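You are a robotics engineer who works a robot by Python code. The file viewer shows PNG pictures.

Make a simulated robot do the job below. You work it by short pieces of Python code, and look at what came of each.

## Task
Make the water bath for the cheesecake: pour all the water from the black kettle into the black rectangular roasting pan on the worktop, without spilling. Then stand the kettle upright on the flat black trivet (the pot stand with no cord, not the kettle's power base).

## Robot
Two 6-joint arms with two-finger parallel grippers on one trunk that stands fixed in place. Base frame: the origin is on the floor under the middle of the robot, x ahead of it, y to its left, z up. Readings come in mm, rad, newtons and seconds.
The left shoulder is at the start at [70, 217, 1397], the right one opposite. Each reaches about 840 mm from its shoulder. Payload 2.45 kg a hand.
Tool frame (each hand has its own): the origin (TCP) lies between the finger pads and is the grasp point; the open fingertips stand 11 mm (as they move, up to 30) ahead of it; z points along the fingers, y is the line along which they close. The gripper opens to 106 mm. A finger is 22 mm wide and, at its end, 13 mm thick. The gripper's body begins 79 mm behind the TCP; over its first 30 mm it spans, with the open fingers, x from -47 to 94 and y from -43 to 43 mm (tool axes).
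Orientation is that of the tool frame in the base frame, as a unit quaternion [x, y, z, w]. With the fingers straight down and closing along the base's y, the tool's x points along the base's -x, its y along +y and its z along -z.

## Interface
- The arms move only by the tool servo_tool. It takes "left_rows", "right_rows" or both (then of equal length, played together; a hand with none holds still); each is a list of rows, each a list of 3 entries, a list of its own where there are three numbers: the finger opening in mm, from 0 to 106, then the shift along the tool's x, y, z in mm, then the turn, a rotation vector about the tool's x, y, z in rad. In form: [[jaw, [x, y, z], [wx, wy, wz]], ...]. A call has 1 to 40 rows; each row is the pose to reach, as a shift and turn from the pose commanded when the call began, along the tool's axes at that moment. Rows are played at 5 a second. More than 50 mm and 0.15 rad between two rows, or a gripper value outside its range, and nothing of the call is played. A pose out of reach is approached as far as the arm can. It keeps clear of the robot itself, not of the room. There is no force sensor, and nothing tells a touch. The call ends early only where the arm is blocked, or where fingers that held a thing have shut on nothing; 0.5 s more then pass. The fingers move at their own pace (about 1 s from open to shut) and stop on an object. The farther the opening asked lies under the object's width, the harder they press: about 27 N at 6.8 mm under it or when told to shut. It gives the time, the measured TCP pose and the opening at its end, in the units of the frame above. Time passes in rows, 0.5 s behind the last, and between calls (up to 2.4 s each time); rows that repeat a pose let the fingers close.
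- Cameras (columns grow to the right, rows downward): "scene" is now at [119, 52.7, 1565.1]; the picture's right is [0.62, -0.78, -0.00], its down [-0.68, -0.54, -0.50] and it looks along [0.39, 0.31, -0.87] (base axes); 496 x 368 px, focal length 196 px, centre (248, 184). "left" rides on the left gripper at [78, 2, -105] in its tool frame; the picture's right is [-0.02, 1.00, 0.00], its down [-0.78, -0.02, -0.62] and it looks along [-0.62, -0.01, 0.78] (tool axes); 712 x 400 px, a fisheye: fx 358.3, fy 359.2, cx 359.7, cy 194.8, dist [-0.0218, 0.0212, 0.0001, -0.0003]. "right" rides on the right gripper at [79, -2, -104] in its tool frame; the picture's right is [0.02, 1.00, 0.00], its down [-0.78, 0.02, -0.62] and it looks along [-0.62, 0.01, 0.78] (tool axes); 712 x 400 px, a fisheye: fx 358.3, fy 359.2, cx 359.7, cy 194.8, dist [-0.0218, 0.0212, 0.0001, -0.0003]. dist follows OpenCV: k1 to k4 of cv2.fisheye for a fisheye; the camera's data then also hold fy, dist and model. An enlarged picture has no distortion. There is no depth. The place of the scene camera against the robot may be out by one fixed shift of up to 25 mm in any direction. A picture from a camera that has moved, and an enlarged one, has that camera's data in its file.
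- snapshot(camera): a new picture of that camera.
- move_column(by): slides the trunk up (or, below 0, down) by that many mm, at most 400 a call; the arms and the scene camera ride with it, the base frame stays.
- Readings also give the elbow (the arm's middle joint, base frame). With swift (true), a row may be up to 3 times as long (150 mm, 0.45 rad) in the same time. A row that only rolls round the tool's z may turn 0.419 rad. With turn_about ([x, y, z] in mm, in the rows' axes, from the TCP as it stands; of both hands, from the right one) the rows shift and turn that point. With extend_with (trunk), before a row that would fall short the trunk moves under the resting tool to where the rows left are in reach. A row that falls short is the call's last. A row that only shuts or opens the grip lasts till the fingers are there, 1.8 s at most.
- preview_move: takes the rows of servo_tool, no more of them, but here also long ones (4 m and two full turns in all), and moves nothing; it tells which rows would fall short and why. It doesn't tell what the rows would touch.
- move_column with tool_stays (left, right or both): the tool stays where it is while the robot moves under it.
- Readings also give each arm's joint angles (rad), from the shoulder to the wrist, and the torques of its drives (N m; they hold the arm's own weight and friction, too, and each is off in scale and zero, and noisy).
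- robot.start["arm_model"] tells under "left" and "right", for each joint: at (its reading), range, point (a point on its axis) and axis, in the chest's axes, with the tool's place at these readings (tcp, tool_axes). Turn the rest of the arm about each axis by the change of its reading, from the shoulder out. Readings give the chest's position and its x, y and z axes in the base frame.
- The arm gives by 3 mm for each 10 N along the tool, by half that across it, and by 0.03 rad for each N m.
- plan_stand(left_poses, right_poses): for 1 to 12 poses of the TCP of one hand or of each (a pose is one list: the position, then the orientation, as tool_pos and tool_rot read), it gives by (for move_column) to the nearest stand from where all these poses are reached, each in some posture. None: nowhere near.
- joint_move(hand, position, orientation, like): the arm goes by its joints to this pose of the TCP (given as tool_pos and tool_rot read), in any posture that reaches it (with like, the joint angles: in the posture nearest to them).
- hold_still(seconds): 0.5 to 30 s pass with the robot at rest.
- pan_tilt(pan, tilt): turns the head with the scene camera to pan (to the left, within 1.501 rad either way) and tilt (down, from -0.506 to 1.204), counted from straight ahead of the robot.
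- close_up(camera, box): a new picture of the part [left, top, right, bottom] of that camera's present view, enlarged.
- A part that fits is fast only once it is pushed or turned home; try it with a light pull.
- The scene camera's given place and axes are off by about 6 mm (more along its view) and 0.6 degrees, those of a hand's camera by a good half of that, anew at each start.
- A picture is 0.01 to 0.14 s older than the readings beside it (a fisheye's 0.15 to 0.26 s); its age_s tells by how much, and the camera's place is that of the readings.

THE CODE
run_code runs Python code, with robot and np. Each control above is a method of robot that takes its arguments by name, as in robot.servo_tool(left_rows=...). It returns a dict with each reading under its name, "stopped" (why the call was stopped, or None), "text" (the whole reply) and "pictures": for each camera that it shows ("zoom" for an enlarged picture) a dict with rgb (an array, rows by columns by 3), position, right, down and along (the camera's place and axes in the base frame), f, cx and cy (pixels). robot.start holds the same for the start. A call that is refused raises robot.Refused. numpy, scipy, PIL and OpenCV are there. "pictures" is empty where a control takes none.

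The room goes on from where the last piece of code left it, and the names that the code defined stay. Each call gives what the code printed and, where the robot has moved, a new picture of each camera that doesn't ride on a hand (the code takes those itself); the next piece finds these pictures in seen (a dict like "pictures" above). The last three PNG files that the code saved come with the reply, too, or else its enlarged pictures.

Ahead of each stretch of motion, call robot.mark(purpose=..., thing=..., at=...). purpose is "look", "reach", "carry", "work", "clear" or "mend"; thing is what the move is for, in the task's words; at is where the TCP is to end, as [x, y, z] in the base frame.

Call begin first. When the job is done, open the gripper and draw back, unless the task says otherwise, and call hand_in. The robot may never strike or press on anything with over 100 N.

Request:
begin()

```text
The code runs in /workdir/runs/start0.
time: 0.0
left_tool_pos: [381.5, 470.1, 1432.2]
left_tool_rot: [0.0, 1.0, 0.0, 0.0]
left_finger_gap: 106.0
left_joint angles: [0.208, 2.208, 0.0, 1.614, 2.213, -1.751, 0.035]
left_joint torques: [5.93, 12.09, 0.16, -5.31, 0.09, 0.06, 0.13]
left_elbow: [62.7, 456.0, 1575.9]
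right_tool_pos: [640.8, -214.6, 1151.7]
right_tool_rot: [0.0, 1.0, -0.001, -0.001]
right_finger_gap: 106.1
right_joint angles: [0.984, 0.0, 0.0, 1.037, 0.0, -2.019, 0.0]
right_joint torques: [15.87, 1.49, 1.38, 8.49, 0.06, 0.17, 0.03]
right_elbow: [334.6, -216.0, 1256.5]
trunk travel left (down, up): [-870.0, 70.0]
chest position: [4.2, 1.3, 1397.2]
chest axes: [[1.0, 0.0, -0.003], [0.0, 1.0, -0.0011], [0.003, 0.0011, 1.0]]
head pan, tilt: [0.67, 1.047]
at 0 s; pictures: scene
```

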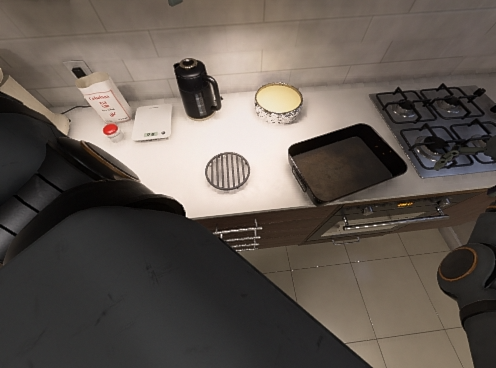

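```python
from PIL import Image
import json
s=robot.start
print(s.keys())
print(s['arm_model'])
p=s['pictures']['scene']
print({k:v for k,v in p.items() if k!='rgb'})
def save(p,name,scale=1):
    im=Image.fromarray(p['rgb'])
    if scale!=1: im=im.resize((int(im.width*scale),int(im.height*scale)),Image.LANCZOS)
    im.save(name)
sc0=p
save(p,'scene0.png',2)
l0=robot.snapshot(camera='left')['pictures']['left']; save(l0,'l0.png',1.5)
r0=robot.snapshot(camera='right')['pictures']['right']; save(r0,'r0.png',1.5)
print({k:v for k,v in l0.items() if k!='rgb'})
```

```text
dict_keys(['stopped', 'text', 'time', 'left_tool_pos', 'left_tool_rot', 'left_finger_gap', 'left_joint angles', 'left_joint torques', 'left_elbow', 'right_tool_pos', 'right_tool_rot', 'right_finger_gap', 'right_joint angles', 'right_joint torques', 'right_elbow', 'trunk travel left (down, up)', 'chest position', 'chest axes', 'head pan, tilt', 'pictures', 'arm_model'])
{'left': {'at': [0.20839, 2.20697, 0.0, 1.61426, 2.21343, -1.75126, 0.03473], 'range': [[-1.15192, 2.96706], [-0.40143, 2.56563], [0.0, 0.0], [0.03491, 2.51327], [-2.86234, 2.86234], [-2.00713, 0.95993], [-3.00197, 3.00197]], 'point': [[65.8, 146.1, 0.8], [65.8, 215.1, 0.9], [54.7, 286.8, 52.8], [57.6, 454.3, 180.3], [156.5, 474.4, 216.7], [371.8, 466.7, 257.2], [372.1, 466.7, 202.2]], 'axis': [[0.0, -1.0, -0.0011], [0.9777, -0.0002, 0.2099], [0.0, 0.0, 0.0], [0.1688, 0.595, -0.7858], [-0.9822, 0.0352, -0.1844], [-0.0355, -0.9994, -0.0018], [-0.0051, -0.0016, 1.0]], 'slides': [False, False, False, False, False, False, False], 'tcp': [372.9, 467.0, 40.2], 'tool_axes': [[-1.0, 0.0007, -0.0051], [0.0007, 1.0, 0.0016], [0.0051, 0.0016, -1.0]]}, 'right': {'at': [0.98454, 0.00035, 0.0, 1.03603, 0.00035, -2.01865, -0.00017], 'range': [[-1.15192, 2.96706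], [-0.40143, 2.56563], [0.0, 0.0], [0.03491, 2.51327], [-2.86234, 2.86234], [-2.00713, 0.95993], [-3.00197, 3.00197]], 'point': [[65.8, -149.3, 0.5], [65.8, -218.3, 0.4], [140.3, -218.3, -48.8], [330.5, -218.2, -138.8], [436.2, -218.3, -120.3], [633.3, -218.5, -24.4], [633.6, -218.4, -79.4]], 'axis': [[0.0, -1.0, -0.0011], [-0.5508, 0.001, -0.8346], [0.0, 0.0, 0.0], [-0.0004, -1.0, -0.0009], [0.8992, -0.0007, 0.4375], [-0.0002, -1.0, -0.0012], [0.0049, 0.0012, -1.0]], 'slides': [False, False, False, False, False, False, False], 'tcp': [634.4, -218.2, -241.4], 'tool_axes': [[-1.0, 0.0001, -0.0049], [0.0001, 1.0, 0.0012], [0.0049, 0.0012, -1.0]]}}
{'position': array([ 119. ,   52.7, 1565.1]), 'right': array([ 0.6211, -0.7837, -0.001 ]), 'down': array([-0.6804, -0.5386, -0.4969]), 'along': array([ 0.3889,  0.3093, -0.8678]), 'f': 195.6, 'cx': 248.0, 'cy': 184.0, 'age_s': 0.042}
{'position': array([ 304.6,  473.3, 1537.7]), 'right': array([ 0.0225,  0.9998, -0.001 ]), 'down': array([ 0.7832, -0.017 ,  0.6215]), 'along': array([ 0.6213, -0.0147, -0.7834]), 'f': 358.3, 'cx': 359.7, 'cy': 194.8, 'fy': 359.2, 'dist': array([-0.0218,  0.0212,  0.0001, -0.0003]), 'model': 'fisheye', 'age_s': 0.238}
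at 0 s; pictures: scene0.png, l0.png, r0.png
```

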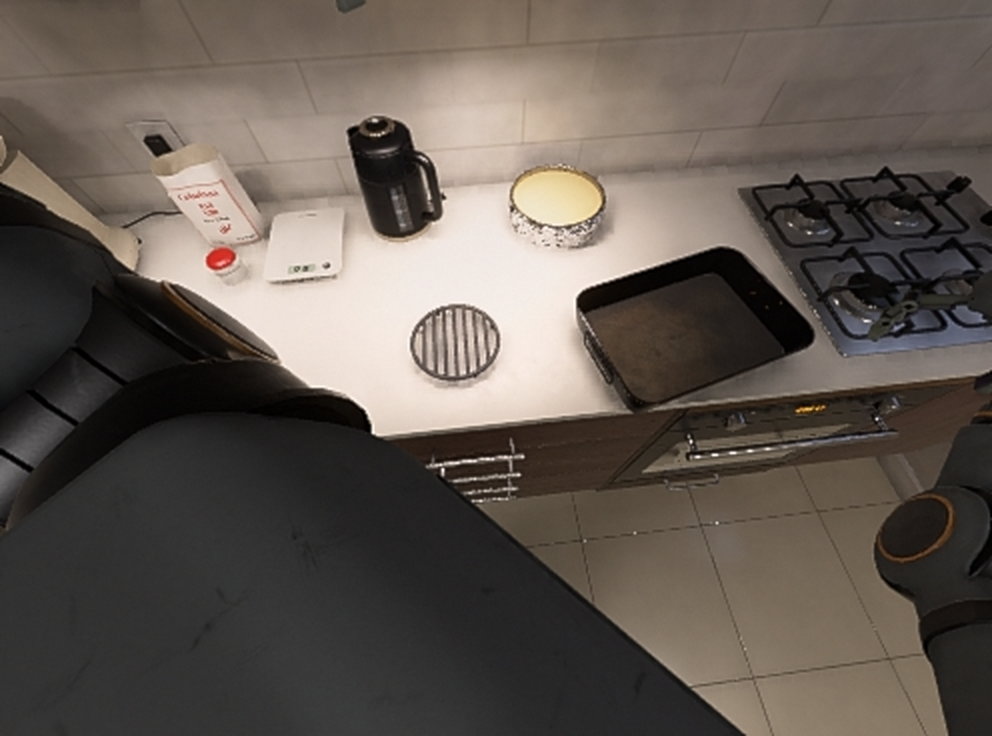

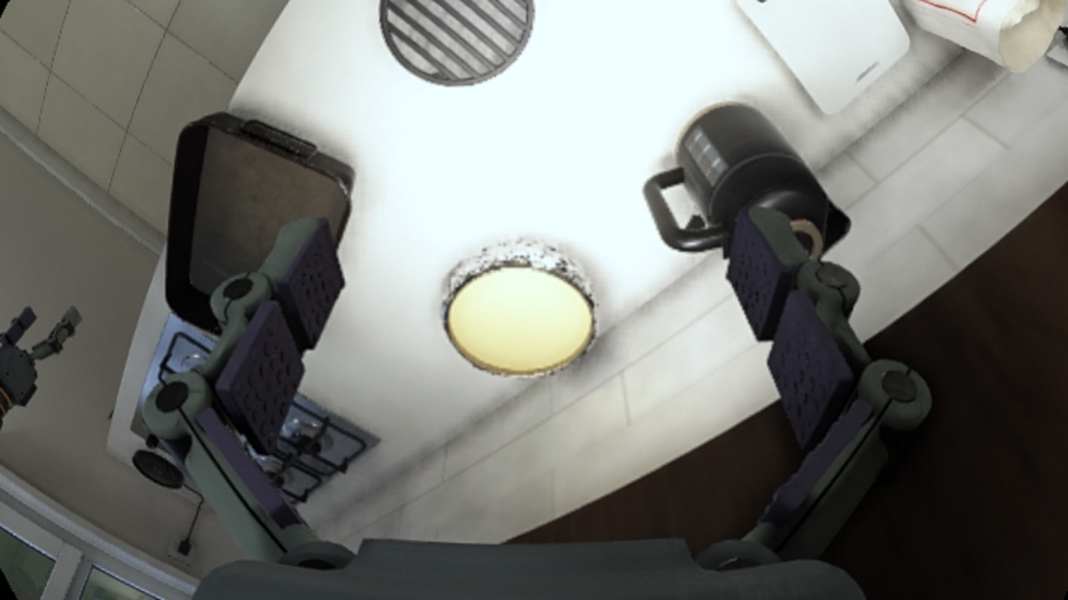

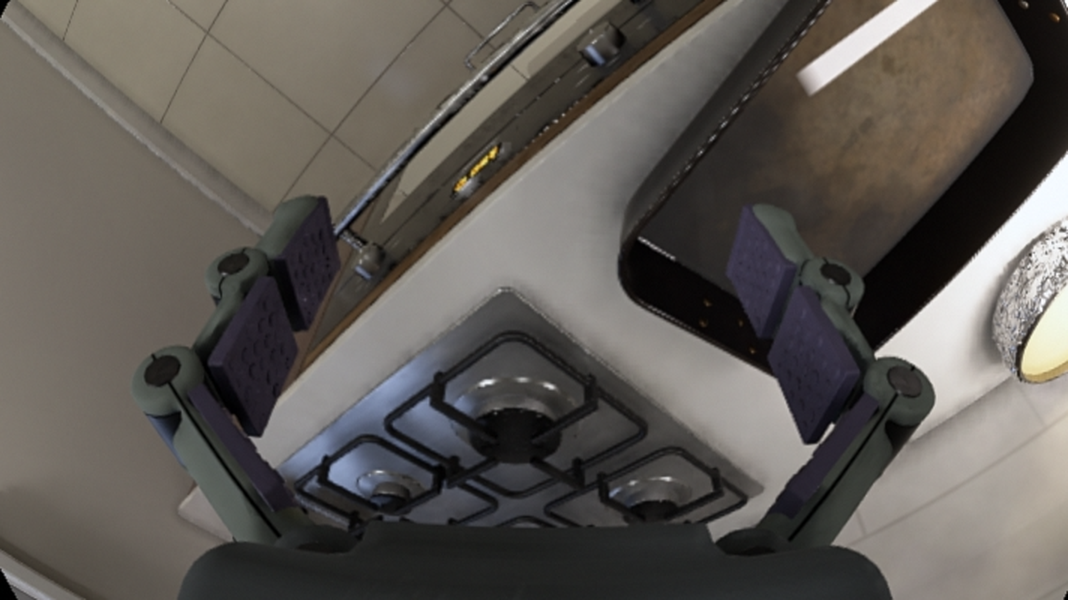

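```python
def cu(cam,box,name):
    r=robot.close_up(camera=cam,box=box); p=r['pictures']['zoom']; save(p,name); print(name,p['rgb'].shape,{k:v for k,v in p.items() if k!='rgb'}); return p
zk=cu('scene',[160,48,240,128],'zk.png')
zlk=cu('left',[410,50,590,200],'zlk.png')
zp=cu('scene',[190,110,420,220],'zp.png')
```

```text
zk.png (368, 496, 3) {'position': array([ 119. ,   52.7, 1565.1]), 'right': array([ 0.6211, -0.7837, -0.001 ]), 'down': array([-0.6804, -0.5386, -0.4969]), 'along': array([ 0.3889,  0.3093, -0.8678]), 'f': 899.8, 'cx': 468.8, 'cy': 625.6, 'age_s': 0.042}
zlk.png (712, 712, 3) {'position': array([ 304.6,  473.3, 1537.7]), 'right': array([ 0.0225,  0.9998, -0.001 ]), 'down': array([ 0.7832, -0.017 ,  0.6215]), 'along': array([ 0.6213, -0.0147, -0.7834]), 'f': 1064.6, 'cx': -150.4, 'cy': 617.2, 'age_s': 0.238}
zp.png (368, 496, 3) {'position': array([ 119. ,   52.7, 1565.1]), 'right': array([ 0.6211, -0.7837, -0.001 ]), 'down': array([-0.6804, -0.5386, -0.4969]), 'along': array([ 0.3889,  0.3093, -0.8678]), 'f': 421.8, 'cx': 125.1, 'cy': 225.0, 'age_s': 0.042}
at 0 s; pictures: zk.png, zlk.png, zp.png
```

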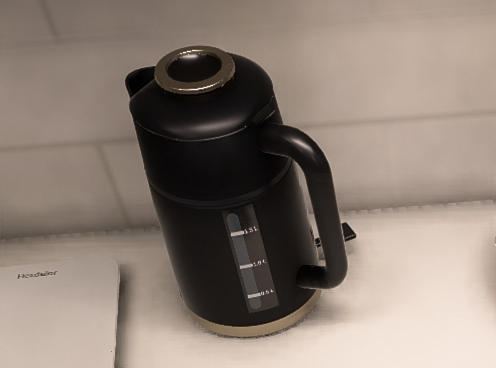

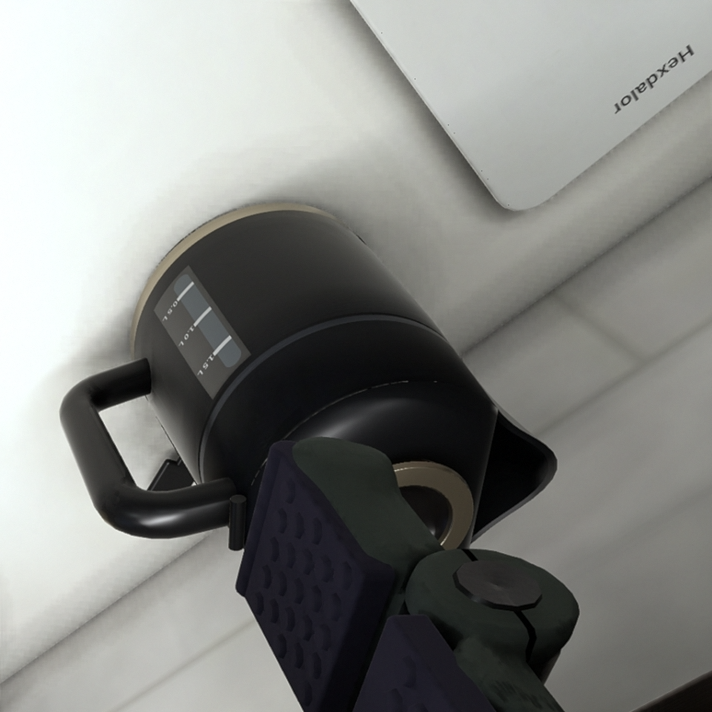

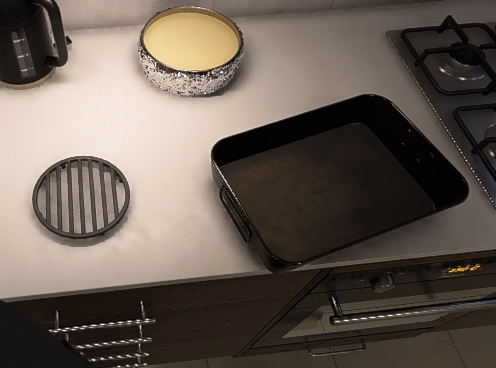

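```python
import cv2
from PIL import ImageDraw
from scipy.spatial.transform import Rotation as Rot
def ray(p,u,v):
    if p.get('model')=='fisheye':
        K=np.array([[p['f'],0,p['cx']],[0,p['fy'],p['cy']],[0,0,1.]])
        xy=cv2.fisheye.undistortPoints(np.array([[[u,v]]],float),K,np.array(p['dist'],float))[0,0]
    else:
        xy=[(u-p['cx'])/p['f'],(v-p['cy'])/p.get('fy',p['f'])]
    d=xy[0]*p['right']+xy[1]*p['down']+p['along']
    return np.array(p['position'],float),d/np.linalg.norm(d)
def proj(p,X):
    X=np.atleast_2d(np.array(X,float))-p['position']
    c=np.stack([X@p['right'],X@p['down'],X@p['along']],1)
    if p.get('model')=='fisheye':
        r=np.hypot(c[:,0],c[:,1]); th=np.arctan2(r,c[:,2]); k=p['dist']
        td=th*(1+k[0]*th**2+k[1]*th**4+k[2]*th**6+k[3]*th**8)
        return np.stack([p['cx']+p['f']*td*c[:,0]/r,p['cy']+p['fy']*td*c[:,1]/r],1)
    return np.stack([p['cx']+p['f']*c[:,0]/c[:,2],p['cy']+p.get('fy',p['f'])*c[:,1]/c[:,2]],1)
def onz(p,u,v,z):
    o,d=ray(p,u,v); return o+d*(z-o[2])/d[2]
def tri(*obs):
    A=np.zeros((3,3));b=np.zeros(3);rs=[]
    for p,u,v in obs:
        o,d=ray(p,u,v);M=np.eye(3)-np.outer(d,d);A+=M;b+=M@o;rs.append((o,M))
    X=np.linalg.solve(A,b)
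    return X,[round(float(np.linalg.norm(M@(X-o))),1) for o,M in rs]
def grid(p,name,scale=2,step=50,gamma=1.0,box=None,pts=None):
    a=(255*(p['rgb']/255.)**gamma).astype(np.uint8)
    im=Image.fromarray(a)
    if box is None: box=(0,0,im.width,im.height)
    im=im.crop(box); im=im.resize((int(im.width*scale),int(im.height*scale)),Image.LANCZOS)
    d=ImageDraw.Draw(im)
    if step:
        for x in range(0,2000,step):
            if box[0]<=x<box[2]:
                X=(x-box[0])*scale; d.line([(X,0),(X,8)],fill=(255,0,0)); d.text((X+2,8),str(x),fill=(255,0,0))
                for y in range(0,2000,step):
                    Y=(y-box[1])*scale; d.line([(X-2,Y),(X+2,Y)],fill=(0,255,255)); d.line([(X,Y-2),(X,Y+2)],fill=(0,255,255))
        for y in range(0,2000,step):
            if box[1]<=y<box[3]:
                Y=(y-box[1])*scale; d.line([(0,Y),(8,Y)],fill=(255,0,0)); d.text((10,Y-4),str(y),fill=(255,0,0))
    if pts is not None:
        for P,col in pts:
            for u,v in proj(p,P):
                X=(u-box[0])*scale;Y=(v-box[1])*scale
                d.ellipse([X-1,Y-1,X+1,Y+1],fill=col)
    im.save(name)
np.set_printoptions(precision=1,suppress=True)
grid(zk,'a.png',3,50,0.55,box=(100,20,400,368))
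grid(zlk,'b.png',2,50,0.6,box=(30,170,600,620))
zlt=cu('left',[90,0,390,230],'c.png')
grid(zlt,'c.png',1.5,50,0.8)
```

```text
c.png (712, 712, 3) {'position': array([ 304.6,  473.3, 1537.7]), 'right': array([ 0.,  1., -0.]), 'down': array([ 0.8, -0. ,  0.6]), 'along': array([ 0.6, -0. , -0.8]), 'f': 601.3, 'cx': 654.9, 'cy': 554.7, 'age_s': 0.238}
at 0 s; pictures: a.png, b.png, c.png
```

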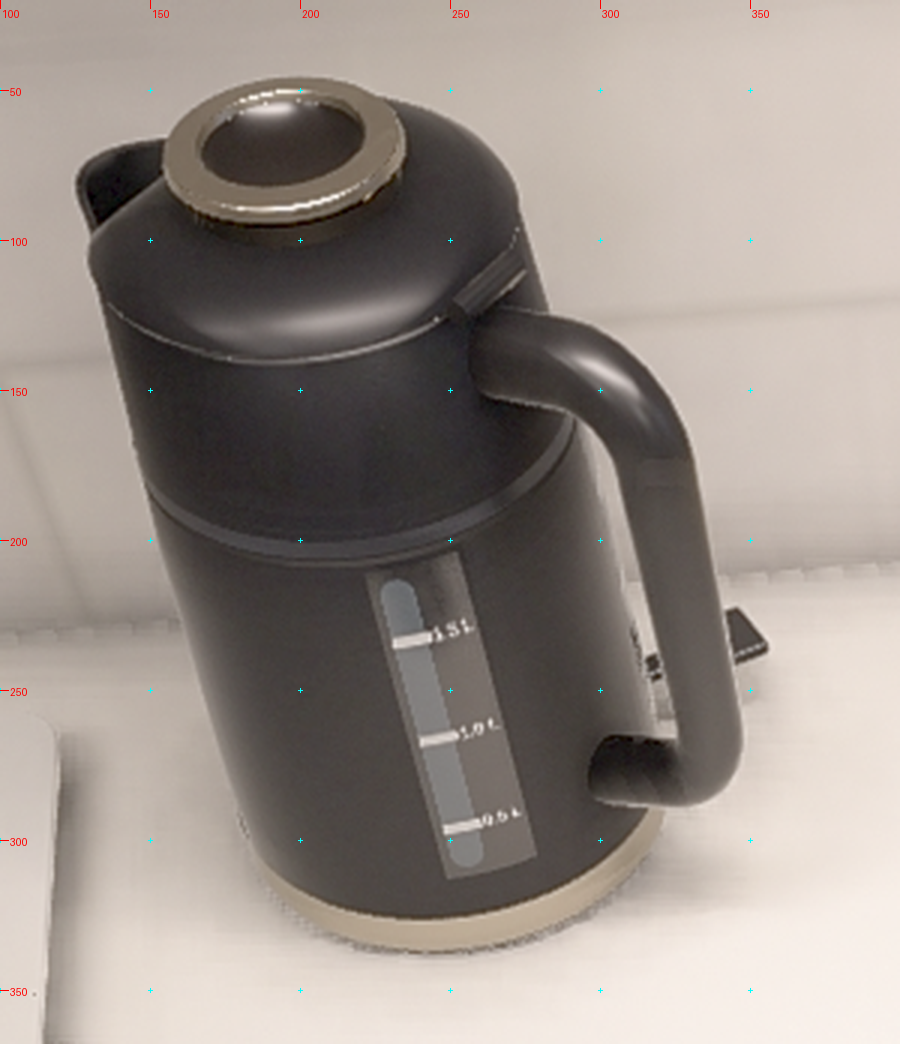

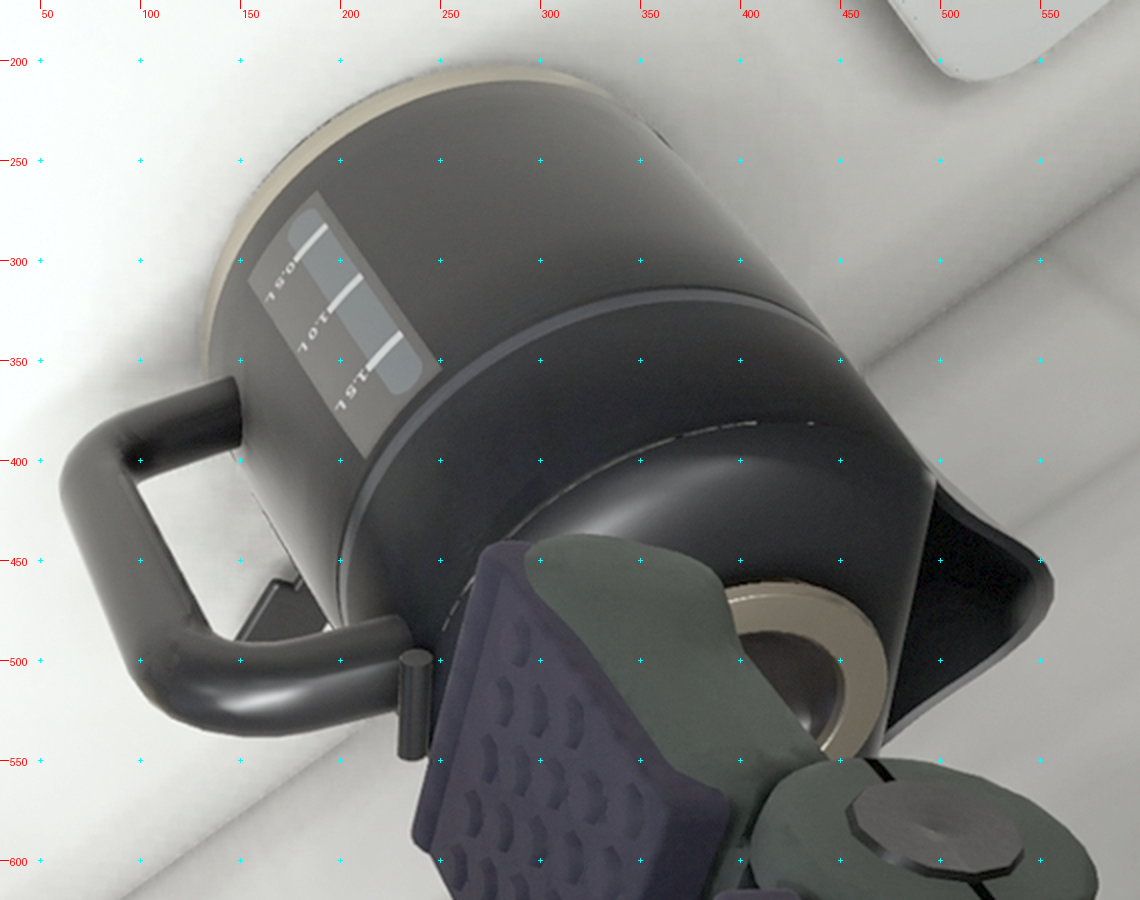

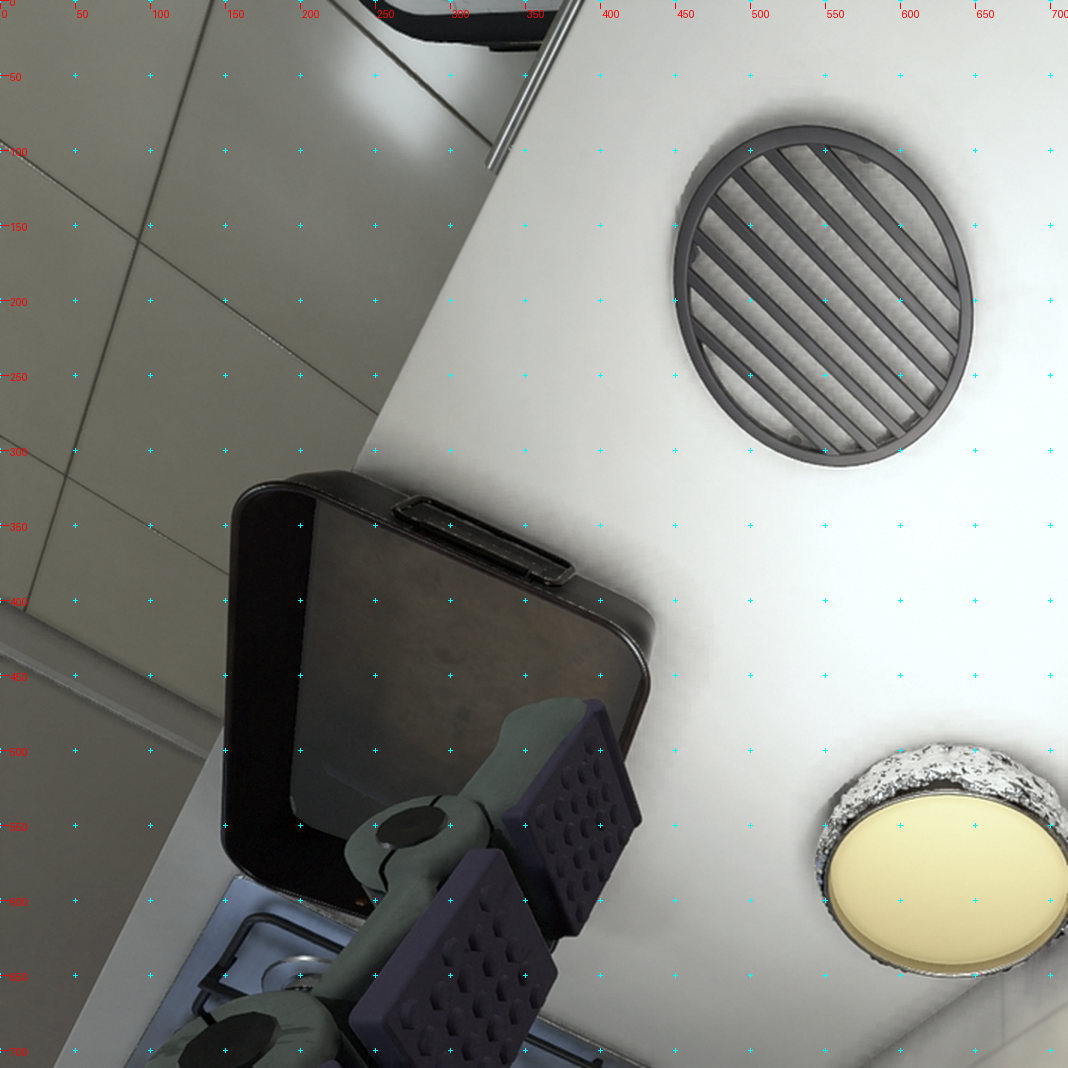

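```python
np.set_printoptions(precision=3,suppress=True)
def cu(cam,box):
    return robot.close_up(camera=cam,box=box)['pictures']['zoom']
zs_p=cu('scene',[280,110,440,215]); grid(zs_p,'a.png',2.5,50,0.6)
zr_p=cu('right',[300,0,712,300]); grid(zr_p,'b.png',1.6,50,0.6)
zs_t=cu('scene',[195,145,260,200]); grid(zs_t,'c.png',2,50,0.8)
for a,b in [((222,211),(250.5,354.5)),((252.7,203.7),(212.5,399)),((249,313.3),(188,265.5)),((279,305),(154,310.5)),((253.3,122.3),(237.5,499)),((273.3,107.3),(236,546))]:
    print(tri((zk,*a),(zlk,*b)))
```

```text
(array([ 528.753,  655.723, 1066.921]), [4.9, 4.9])
(array([ 552.277,  642.378, 1066.327]), [5.2, 5.2])
(array([525.258, 651.655, 960.72 ]), [5.1, 5.1])
(array([551.069, 636.978, 960.637]), [5.5, 5.5])
(array([ 569.363,  639.813, 1130.854]), [5.4, 5.4])
(array([ 597.664,  645.811, 1127.647]), [5.6, 5.6])
at 0 s; pictures: a.png, b.png, c.png
```

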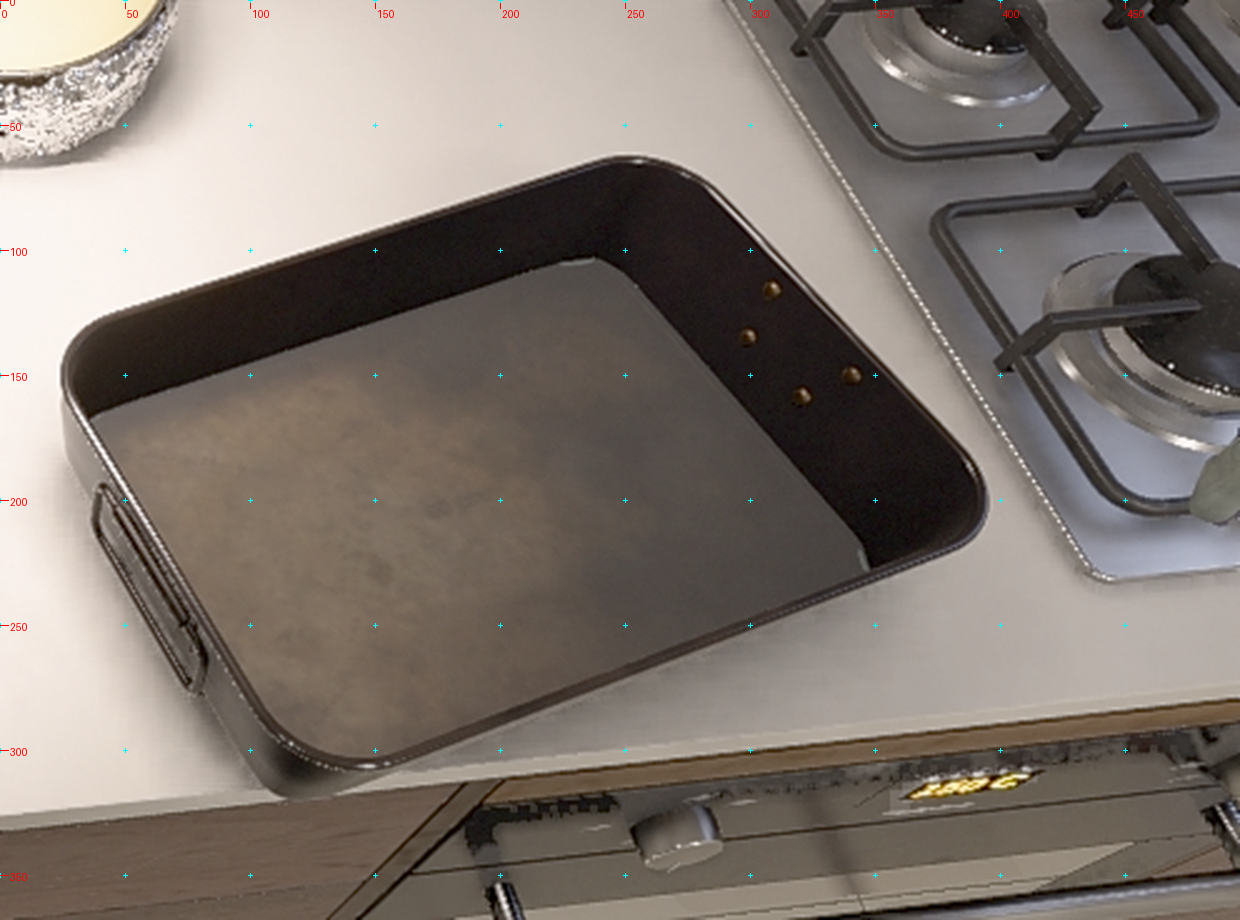

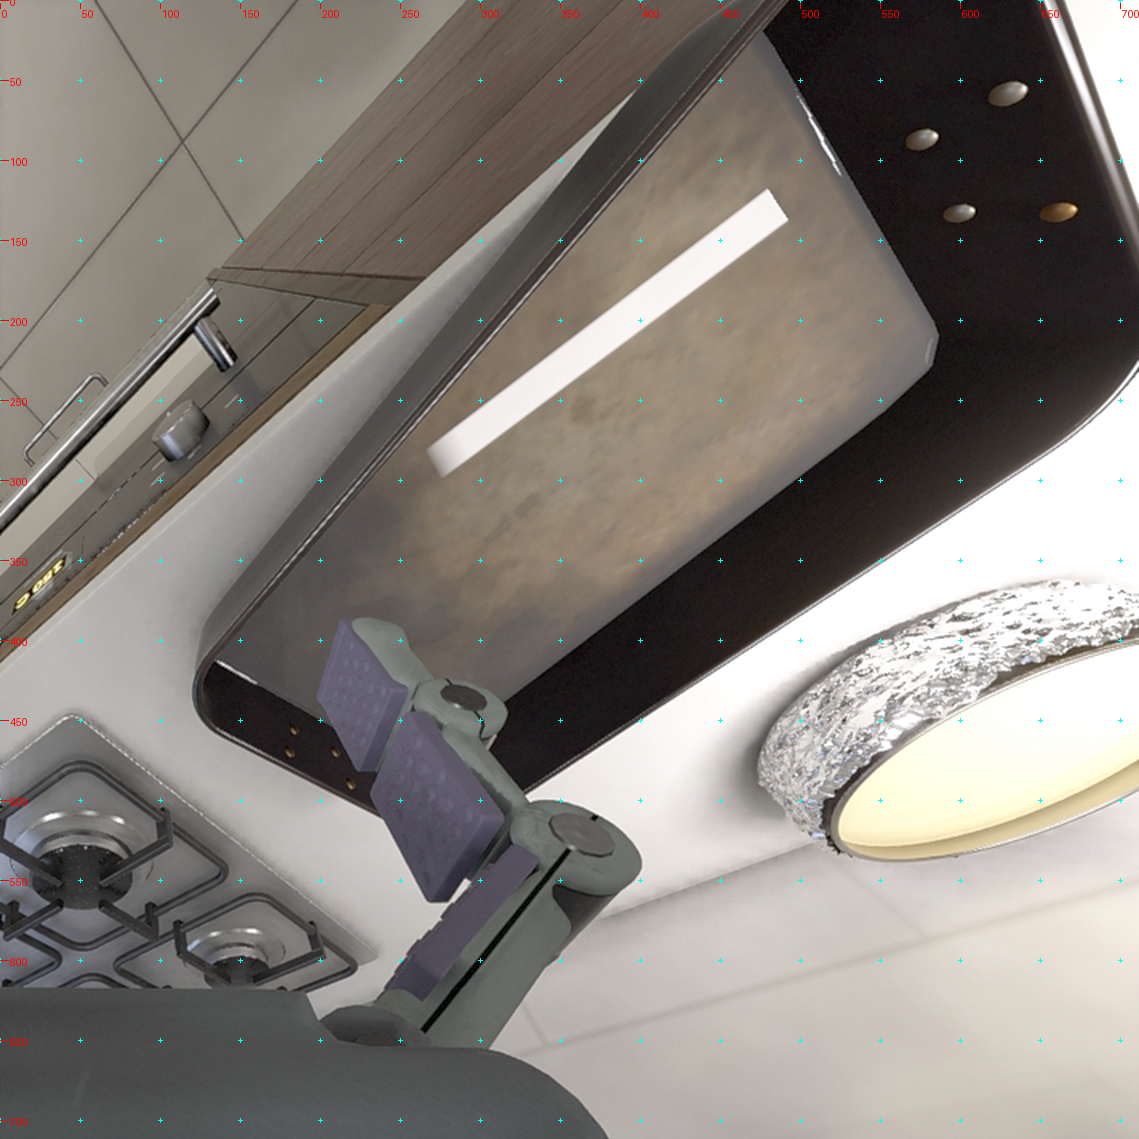

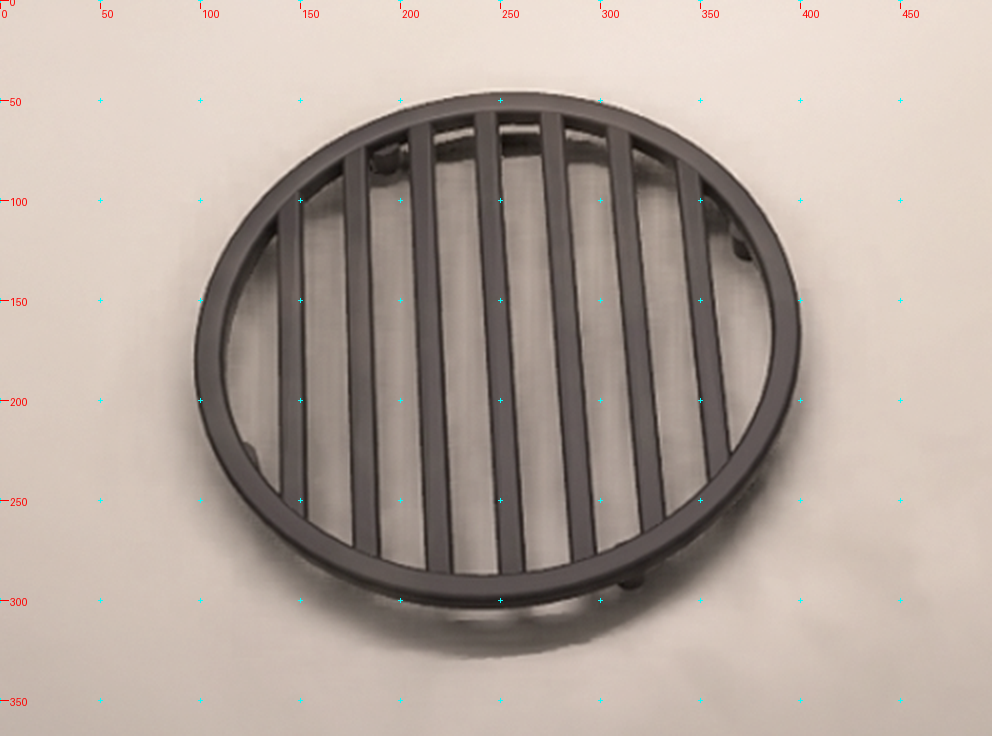

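```python
zs_h=cu('scene',[350,75,430,135]); grid(zs_h,'a.png',2,50,0.7)
zl_h=cu('left',[170,240,290,350]); grid(zl_h,'b.png',1.4,50,0.7)
zl_t=cu('left',[245,0,365,70]); grid(zl_t,'c.png',1.4,50,0.8)
```

```text
at 0 s; pictures: a.png, b.png, c.png
```

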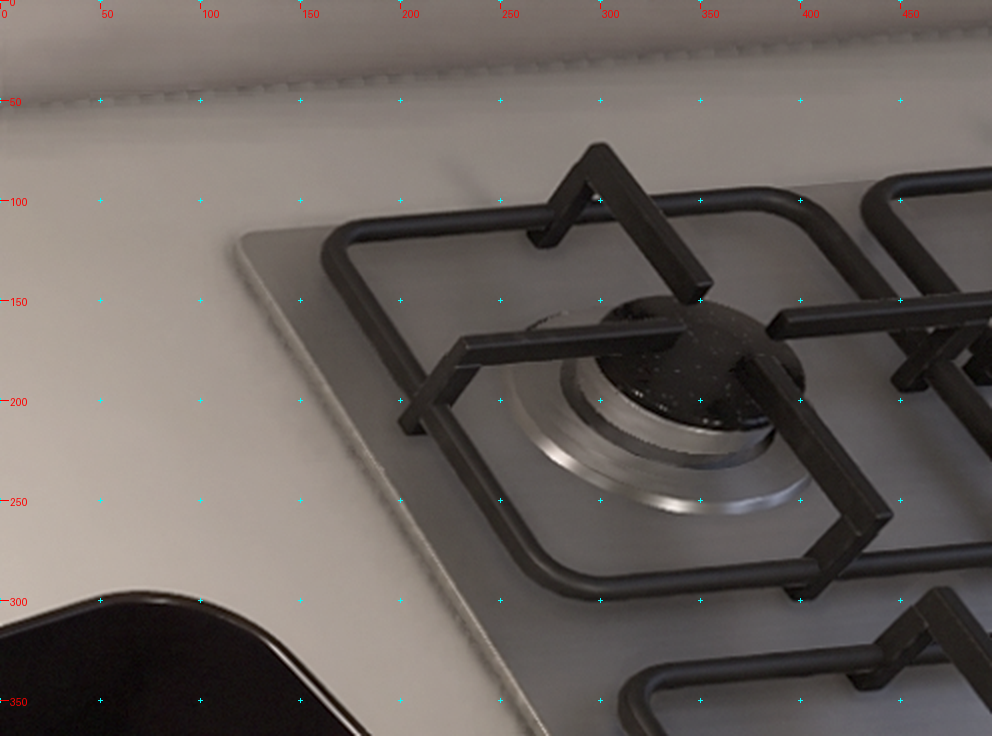

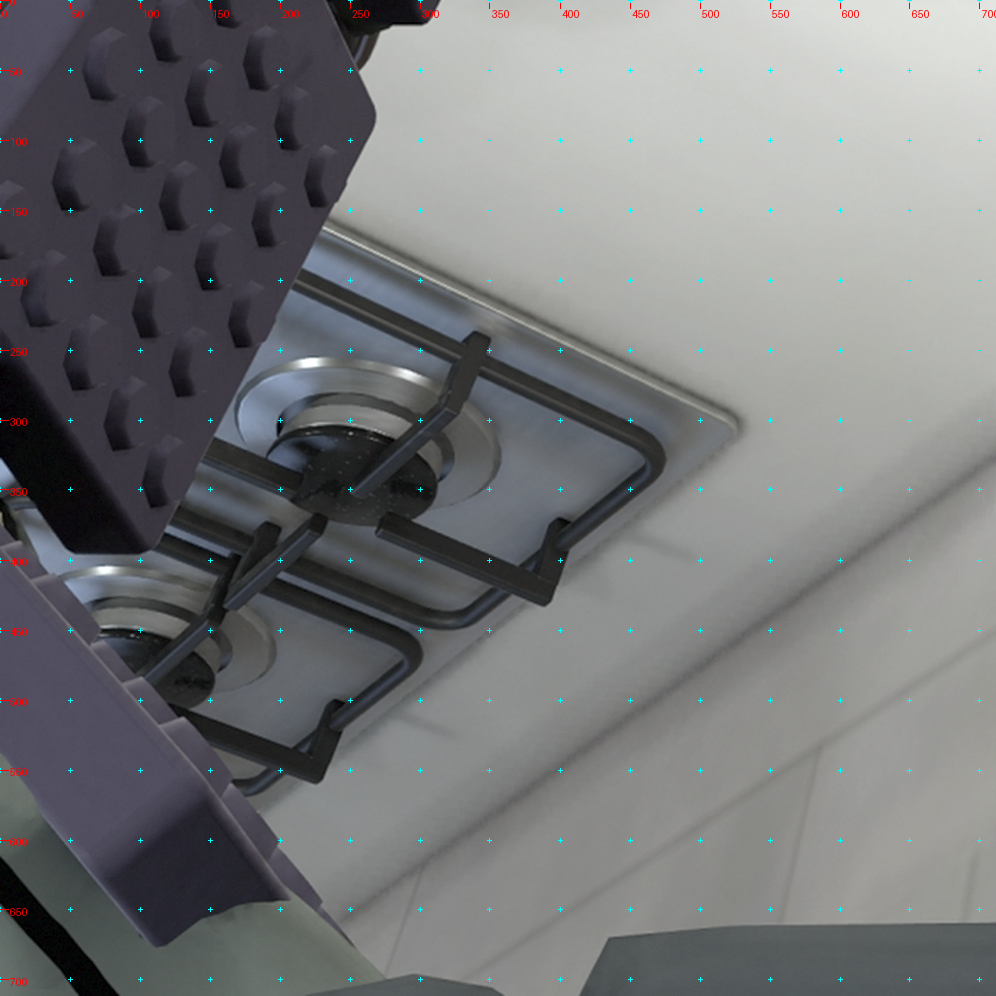

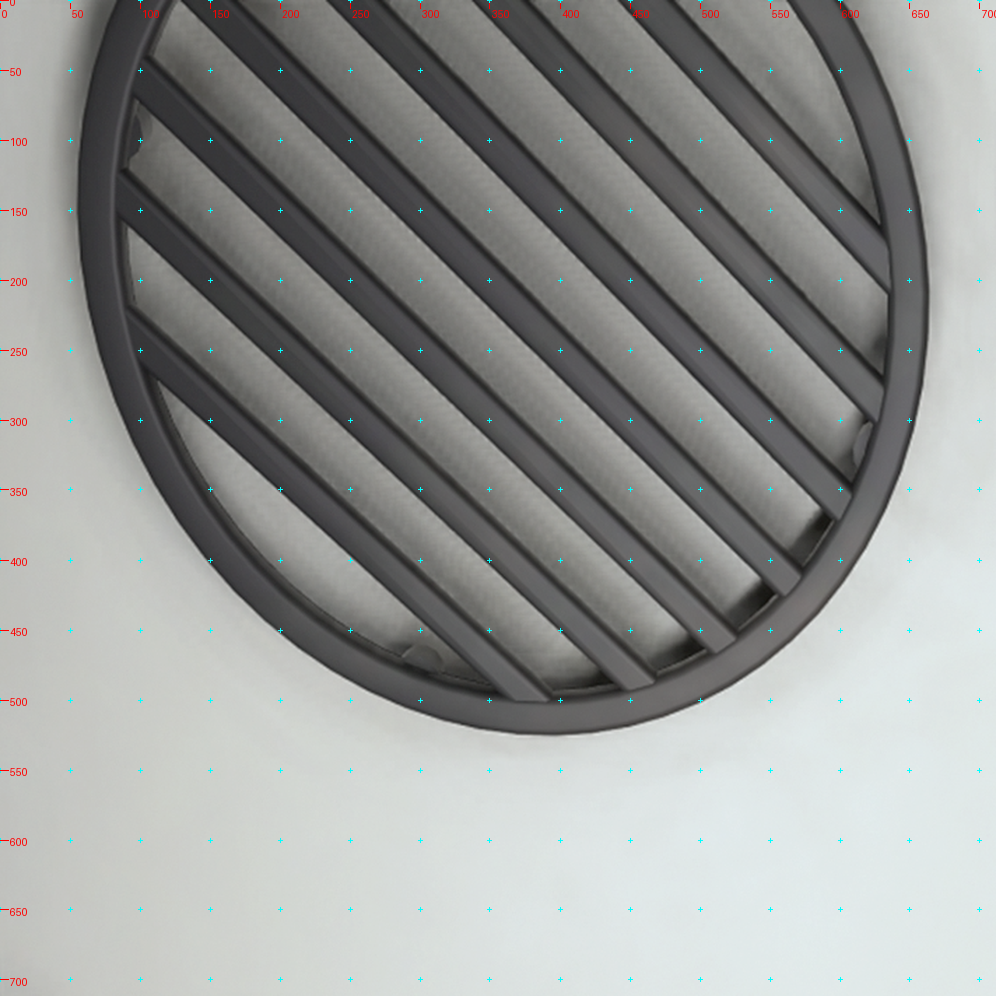

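```python
from scipy.optimize import least_squares
def O(cam,p,u,v,s=1): return (cam,p,u/s,v/s)
feats={
'g1':[O('s',zk,222,211),O('l',zlk,250.5,354.5)],
'g2':[O('s',zk,252.7,203.7),O('l',zlk,212.5,399)],
'g3':[O('s',zk,249,313.3),O('l',zlk,188,265.5)],
'g4':[O('s',zk,279,305),O('l',zlk,154,310.5)],
'h1':[O('s',zk,253.3,122.3),O('l',zlk,237.5,499)],
'h2':[O('s',zk,273.3,107.3),O('l',zlk,236,546)],
'r1':[O('s',zs_p,771,290,2.5),O('r',zr_p,350,785,1.6)],
'r2':[O('s',zs_p,748,337,2.5),O('r',zr_p,335,752,1.6)],
'r3':[O('s',zs_p,851,375,2.5),O('r',zr_p,289,752,1.6),O('l',zlt,360,903,1.5)],
'r4':[O('s',zs_p,801,396,2.5),O('r',zr_p,293,731,1.6)],
'hobf':[O('s',zs_p,1097,579,2.5),O('r',zr_p,72,714,1.6),O('l',zlt,237,877,1.5)],
'hobb':[O('s',zs_h,243,236,2),O('r',zr_p,377,957,1.6),O('l',zl_h,736,426,1.4)],
'hobpk':[O('s',zs_h,598,146,2),O('l',zl_h,546,601,1.4),O('r',zr_p,324,956,1.6)],
't4f':[O('s',zs_t,486,111,2),O('l',zl_t,790,583,1.4)],
't4n':[O('s',zs_t,512,574,2),O('l',zlt,710,198,1.5)],
't1f':[O('s',zs_t,688,168,2),O('l',zl_t,525,700,1.4)],
't1n':[O('s',zs_t,720,468,2),O('l',zl_t,135,345,1.4)],
't7f':[O('s',zs_t,289,203,2),O('l',zl_t,888,268,1.4)],
'spot':[O('s',zs_p,378,570,2.5),O('r',zr_p,583,408,1.6)],
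}
def corr(p,c):
    # c: shift (camera axes, mm), rot (camera axes, rad)
    q=dict(p); M=np.stack([p['right'],p['down'],p['along']],1)
    q['position']=p['position']+M@c[:3]
    M2=M@Rot.from_rotvec(c[3:]).as_matrix()
    q['right'],q['down'],q['along']=M2.T
    return q
def bundle(feats):
    names=list(feats)
    X0=np.array([tri(*[o[1:] for o in feats[n]])[0] for n in names])
    sig={'s':np.r_[[14]*3,[0.008]*3],'l':np.r_[[3]*3,[0.005]*3],'r':np.r_[[3]*3,[0.005]*3]}
    def unpack(x): return {k:x[i*6:i*6+6]*sig[k] for i,k in enumerate('slr')},x[18:].reshape(-1,3)
    def f(x):
        C,X=unpack(x); r=list(x[:18])
        for n,P in zip(names,X):
            for cam,p,u,v in feats[n]:
                o,d=ray(corr(p,C[cam]),u,v); w=P-o; w/=np.linalg.norm(w)
                r+=list((w-d)/0.0015)
        return np.array(r)
    res=least_squares(f,np.r_[np.zeros(18),X0.ravel()],loss='soft_l1',f_scale=2,x_scale='jac')
    C,X=unpack(res.x)
    for n,P in zip(names,X):
        print(n,P.round(1),tri(*[(corr(p,C[c]),u,v) for c,p,u,v in feats[n]])[1])
    print(C)
    return C,dict(zip(names,X))
C,XX=bundle(feats)
```

```text
g1 [ 538.   672.  1033.2] [0.2, 0.2]
g2 [ 562.4  657.5 1033.1] [0.1, 0.1]
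g3 [533.3 667.9 921. ] [0.3, 0.3]
g4 [560.2 652.1 921.3] [0.2, 0.2]
h1 [ 580.8  654.6 1101.2] [0.1, 0.1]
h2 [ 610.5  661.  1097.7] [0.1, 0.1]
r1 [866.5 -32.1 952.3] [0.9, 0.9]
r2 [856.9 -38.  926.6] [0.3, 0.3]
r3 [834.3 -84.7 952.5] [0.4, 0.5, 0.7]
r4 [837.4 -74.5 925.4] [0.4, 0.4]
hobf [ 850.9 -242.2  892.2] [1.3, 1.2, 0.4]
hobb [1213.8  118.   892. ] [0.7, 4.9, 4.6]
hobpk [1227.9   46.   958.4] [26.3, 23.9, 46.1]
t4f [453.6 433.8 909.5] [0.6, 0.6]
t4n [336.6 318.8 909.5] [0.4, 0.4]
t1f [477.3 370.2 909.2] [0.2, 0.2]
t1n [401.6 294.9 908.4] [0.6, 0.6]
t7f [391.3 458.7 907.6] [0.0, 0.0]
spot [623.3  46.8 899.5] [0.5, 0.5]
{'s': array([ 8.966,  5.688, -2.921, -0.018, -0.011, -0.003]), 'l': array([ 0.361, -1.027,  0.386,  0.001,  0.003,  0.001]), 'r': array([ 0.102,  1.014, -0.413, -0.009, -0.004,  0.003])}
at 0 s; pictures: none, as the robot has not moved
```

```python
feats['hobpk']=[O('s',zs_h,598,146,2),O('l',zl_h,546,601,1.4)]
feats['hobpk2']=[O('s',zs_h,465,344,2),O('l',zl_h,450,408,1.4),O('r',zr_p,323,955,1.6)]
C,XX=bundle(feats)
cs=lambda p:corr(p,C['s']); cl=lambda p:corr(p,C['l']); cr=lambda p:corr(p,C['r'])
```

```text
g1 [ 538.9  669.3 1034. ] [0.1, 0.1]
g2 [ 563.2  654.7 1034. ] [0.1, 0.1]
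g3 [534.3 664.9 922.4] [0.3, 0.3]
g4 [561.1 649.  922.9] [0.2, 0.2]
h1 [ 581.6  651.9 1101.8] [0.1, 0.1]
h2 [ 611.4  658.1 1098.3] [0.1, 0.1]
r1 [858.8 -34.  956.8] [0.4, 0.4]
r2 [849.2 -39.8 931.7] [0.0, 0.0]
r3 [827.2 -85.8 957.6] [0.2, 0.2, 0.3]
r4 [829.8 -75.7 930.9] [0.4, 0.4]
hobf [ 841.  -239.6  901.2] [0.5, 0.5, 1.0]
hobb [1201.   114.7  897.3] [1.3, 0.3, 1.3]
hobpk [1274.2   18.8  939.9] [0.3, 0.3]
t4f [453.1 431.6 912.2] [0.6, 0.6]
t4n [335.9 317.7 912.6] [0.5, 0.5]
t1f [476.3 368.1 912.1] [0.3, 0.3]
t1n [400.5 293.5 911.6] [0.6, 0.6]
t7f [391.2 456.7 910.1] [0.1, 0.1]
spot [620.8  45.9 901.9] [0.4, 0.4]
hobpk2 [1123.7   18.6  939.6] [0.7, 0.4, 0.3]
{'s': array([ 5.668,  6.308, -1.801, -0.017, -0.007,  0.001]), 'l': array([-0.433, -1.925, -0.792, -0.001, -0.002,  0.005]), 'r': array([ 0.729,  2.062,  0.788, -0.002, -0.   ,  0.001])}
at 0 s; pictures: none, as the robot has not moved
```

```python
np.set_printoptions(precision=1,suppress=True)
ZK=cs(zk); ZL=cl(zlk)
a=lambda x,y:(100+x/3,20+y/3); b=lambda x,y:(30+x/2,170+y/2)
def fitcirc(obs,z0,fixz=False):
    def f(x):
        return [np.hypot(*(onz(p,u,v,z0 if fixz else x[3])[:2]-x[:2]))-x[2] for p,(u,v) in obs]
    P=np.mean([onz(p,u,v,z0) for p,(u,v) in obs],0)
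    r=least_squares(f,[P[0]+10,P[1]+10,60,z0]); return r.x,np.abs(r.fun).max()
print('goldtop',fitcirc([(ZK,a(*q)) for q in [(275,878),(320,903),(380,917),(440,919),(510,907),(580,877),(630,838)]]+[(ZL,b(*q)) for q in [(214,330),(245,245),(310,165),(400,104),(480,82),(550,82)]],905))
print('bottom',fitcirc([(ZK,a(*q)) for q in [(280,908),(330,938),(380,949),(440,951),(510,940),(580,912),(640,865)]]+[(ZL,b(*q)) for q in [(204,330),(235,235),(300,152),(400,86),(480,67),(550,70)]],895))
print('lidline',fitcirc([(ZK,a(*q)) for q in [(110,305),(165,340),(230,358),(300,360),(380,343),(440,318),(517,235)]]+[(ZL,b(*q)) for q in [(445,628),(470,580),(540,510),(610,462),(680,434),(750,423),(810,423)]],1100))
print('knob',fitcirc([(ZK,a(*q)) for q in [(200,155),(225,178),(275,186),(330,172),(363,135),(335,100),(285,95),(230,112)]]+[(ZL,b(*q)) for q in [(745,632),(790,634),(825,655),(840,690),(825,738)]],1130))
print('spout',tri((ZK,*a(85,163)),(ZL,*b(1053,590))))
print('spout side',tri((ZK,*a(93,236)),(ZL,*b(936,482))))
print('switch',tri((ZK,*a(768,648)),(ZL,*b(274,581))))
print('handle low root',tri((ZK,*a(610,768)),(ZL,*b(238,411))))
print('handle up root',tri((ZK,*a(490,352)),(ZL,*b(405,660))))
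print('handle low corner',tri((ZK,*a(708,765)),(ZL,*b(100,470))))
print('handle up corner',tri((ZK,*a(655,460)),(ZL,*b(170,660))))
print('trivet',fitcirc([(cs(zs_t),(x/2,y/2)) for x,y in [(195,360),(250,205),(380,113),(515,92),(680,130),(775,230),(801,335)]]+[(cl(zl_t),(x/1.4,y/1.4)) for x,y in [(135,430),(300,650),(550,735),(800,620),(929,300),(870,70)]],912))
```

```text
goldtop (array([586.7, 723. ,  77.4, 905. ]), np.float64(0.6962596024580421))
bottom (array([588. , 725.4,  78. , 888.9]), np.float64(1.3968433872245498))
lidline (array([ 586.1,  721.2,   62.2, 1096.6]), np.float64(0.5077414326191487))
knob (array([ 587.1,  722.7,   22.8, 1121.1]), np.float64(0.7299007768165495))
spout (array([ 572.5,  804.9, 1092.5]), [0.0, 0.0])
spout side (array([ 539.2,  760.4, 1101.6]), [1.3, 1.3])
switch (array([688.5, 675.5, 904.9]), [12.3, 12.3])
handle low root (array([598.7, 649. , 933.4]), [0.3, 0.3])
handle up root (array([ 595.2,  658.8, 1079.6]), [0.9, 0.9])
handle low corner (array([605.1, 604.5, 954.4]), [1.1, 1.1])
handle up corner (array([ 603.4,  603.8, 1064.2]), [0.9, 0.9])
trivet (array([395.3, 375.1,  89.3, 912.4]), np.float64(1.6362777080090893))
at 0 s; pictures: none, as the robot has not moved
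```

```python
print('switch',tri((ZK,*a(737,608)),(ZL,*b(274,581))))
zf=cu('left',[80,130,300,380]); grid(zf,'a.png',1.4,50,0.6)
zg=cu('left',[0,190,70,290]); grid(zg,'b.png',1.4,50,0.7)
zg2=cu('scene',[425,115,496,185]); grid(zg2,'c.png',2,50,0.6)
PS=cs(zs_p);PL=cl(zlt);PR=cr(zr_p)
for z in (965,975,985):
    print(z)
    print(' s',[onz(PS,x/2.5,y/2.5,z)[:2] for x,y in [(120,313),(590,163),(720,196),(965,455),(950,550),(400,762),(270,728),(70,400)]])
    print(' l',[onz(PL,x/1.5,y/1.5,z)[:2] for x,y in [(232,520),(222,830),(310,487),(610,622),(643,710),(350,920)]])
```

```text
switch (array([667.1, 664.3, 940. ]), [11.6, 11.6])
965
 s [array([630. , 219.4]), array([875.,  76.]), array([894.6,  12.1]), array([ 804.1, -143.2]), array([ 745.6, -154.9]), array([492.5,  -6.1]), array([472.2,  45.3]), array([568. , 209.4])]
 l [array([491.1,  -8.8]), array([ 738.3, -153.7]), array([472.2,  50.8]), array([567.1, 211.4]), array([636.6, 215.8]), array([840.8, -97.1])]
975
 s [array([621.4, 216.4]), array([862.4,  75.5]), array([881.6,  12.6]), array([ 792.6, -140.1]), array([ 735.1, -151.6]), array([486.2,  -5.3]), array([466.3,  45.3]), array([560.5, 206.7])]
 l [array([487.8,  -0.3]), array([ 730.7, -142.8]), array([469.2,  58.2]), array([562.5, 215.9]), array([630.8, 220.3]), array([831.4, -87.1])]
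985
 s [array([612.9, 213.5]), array([849.7,  75. ]), array([868.7,  13.2]), array([ 781.1, -136.9]), array([ 724.6, -148.3]), array([479.9,  -4.4]), array([460.4,  45.3]), array([552.9, 203.9])]
 l [array([484.5,   8.1]), array([ 723.1, -131.8]), array([466.3,  65.6]), array([557.8, 220.5]), array([625. , 224.8]), array([822. , -77.1])]
at 0 s; pictures: a.png, b.png, c.png
```

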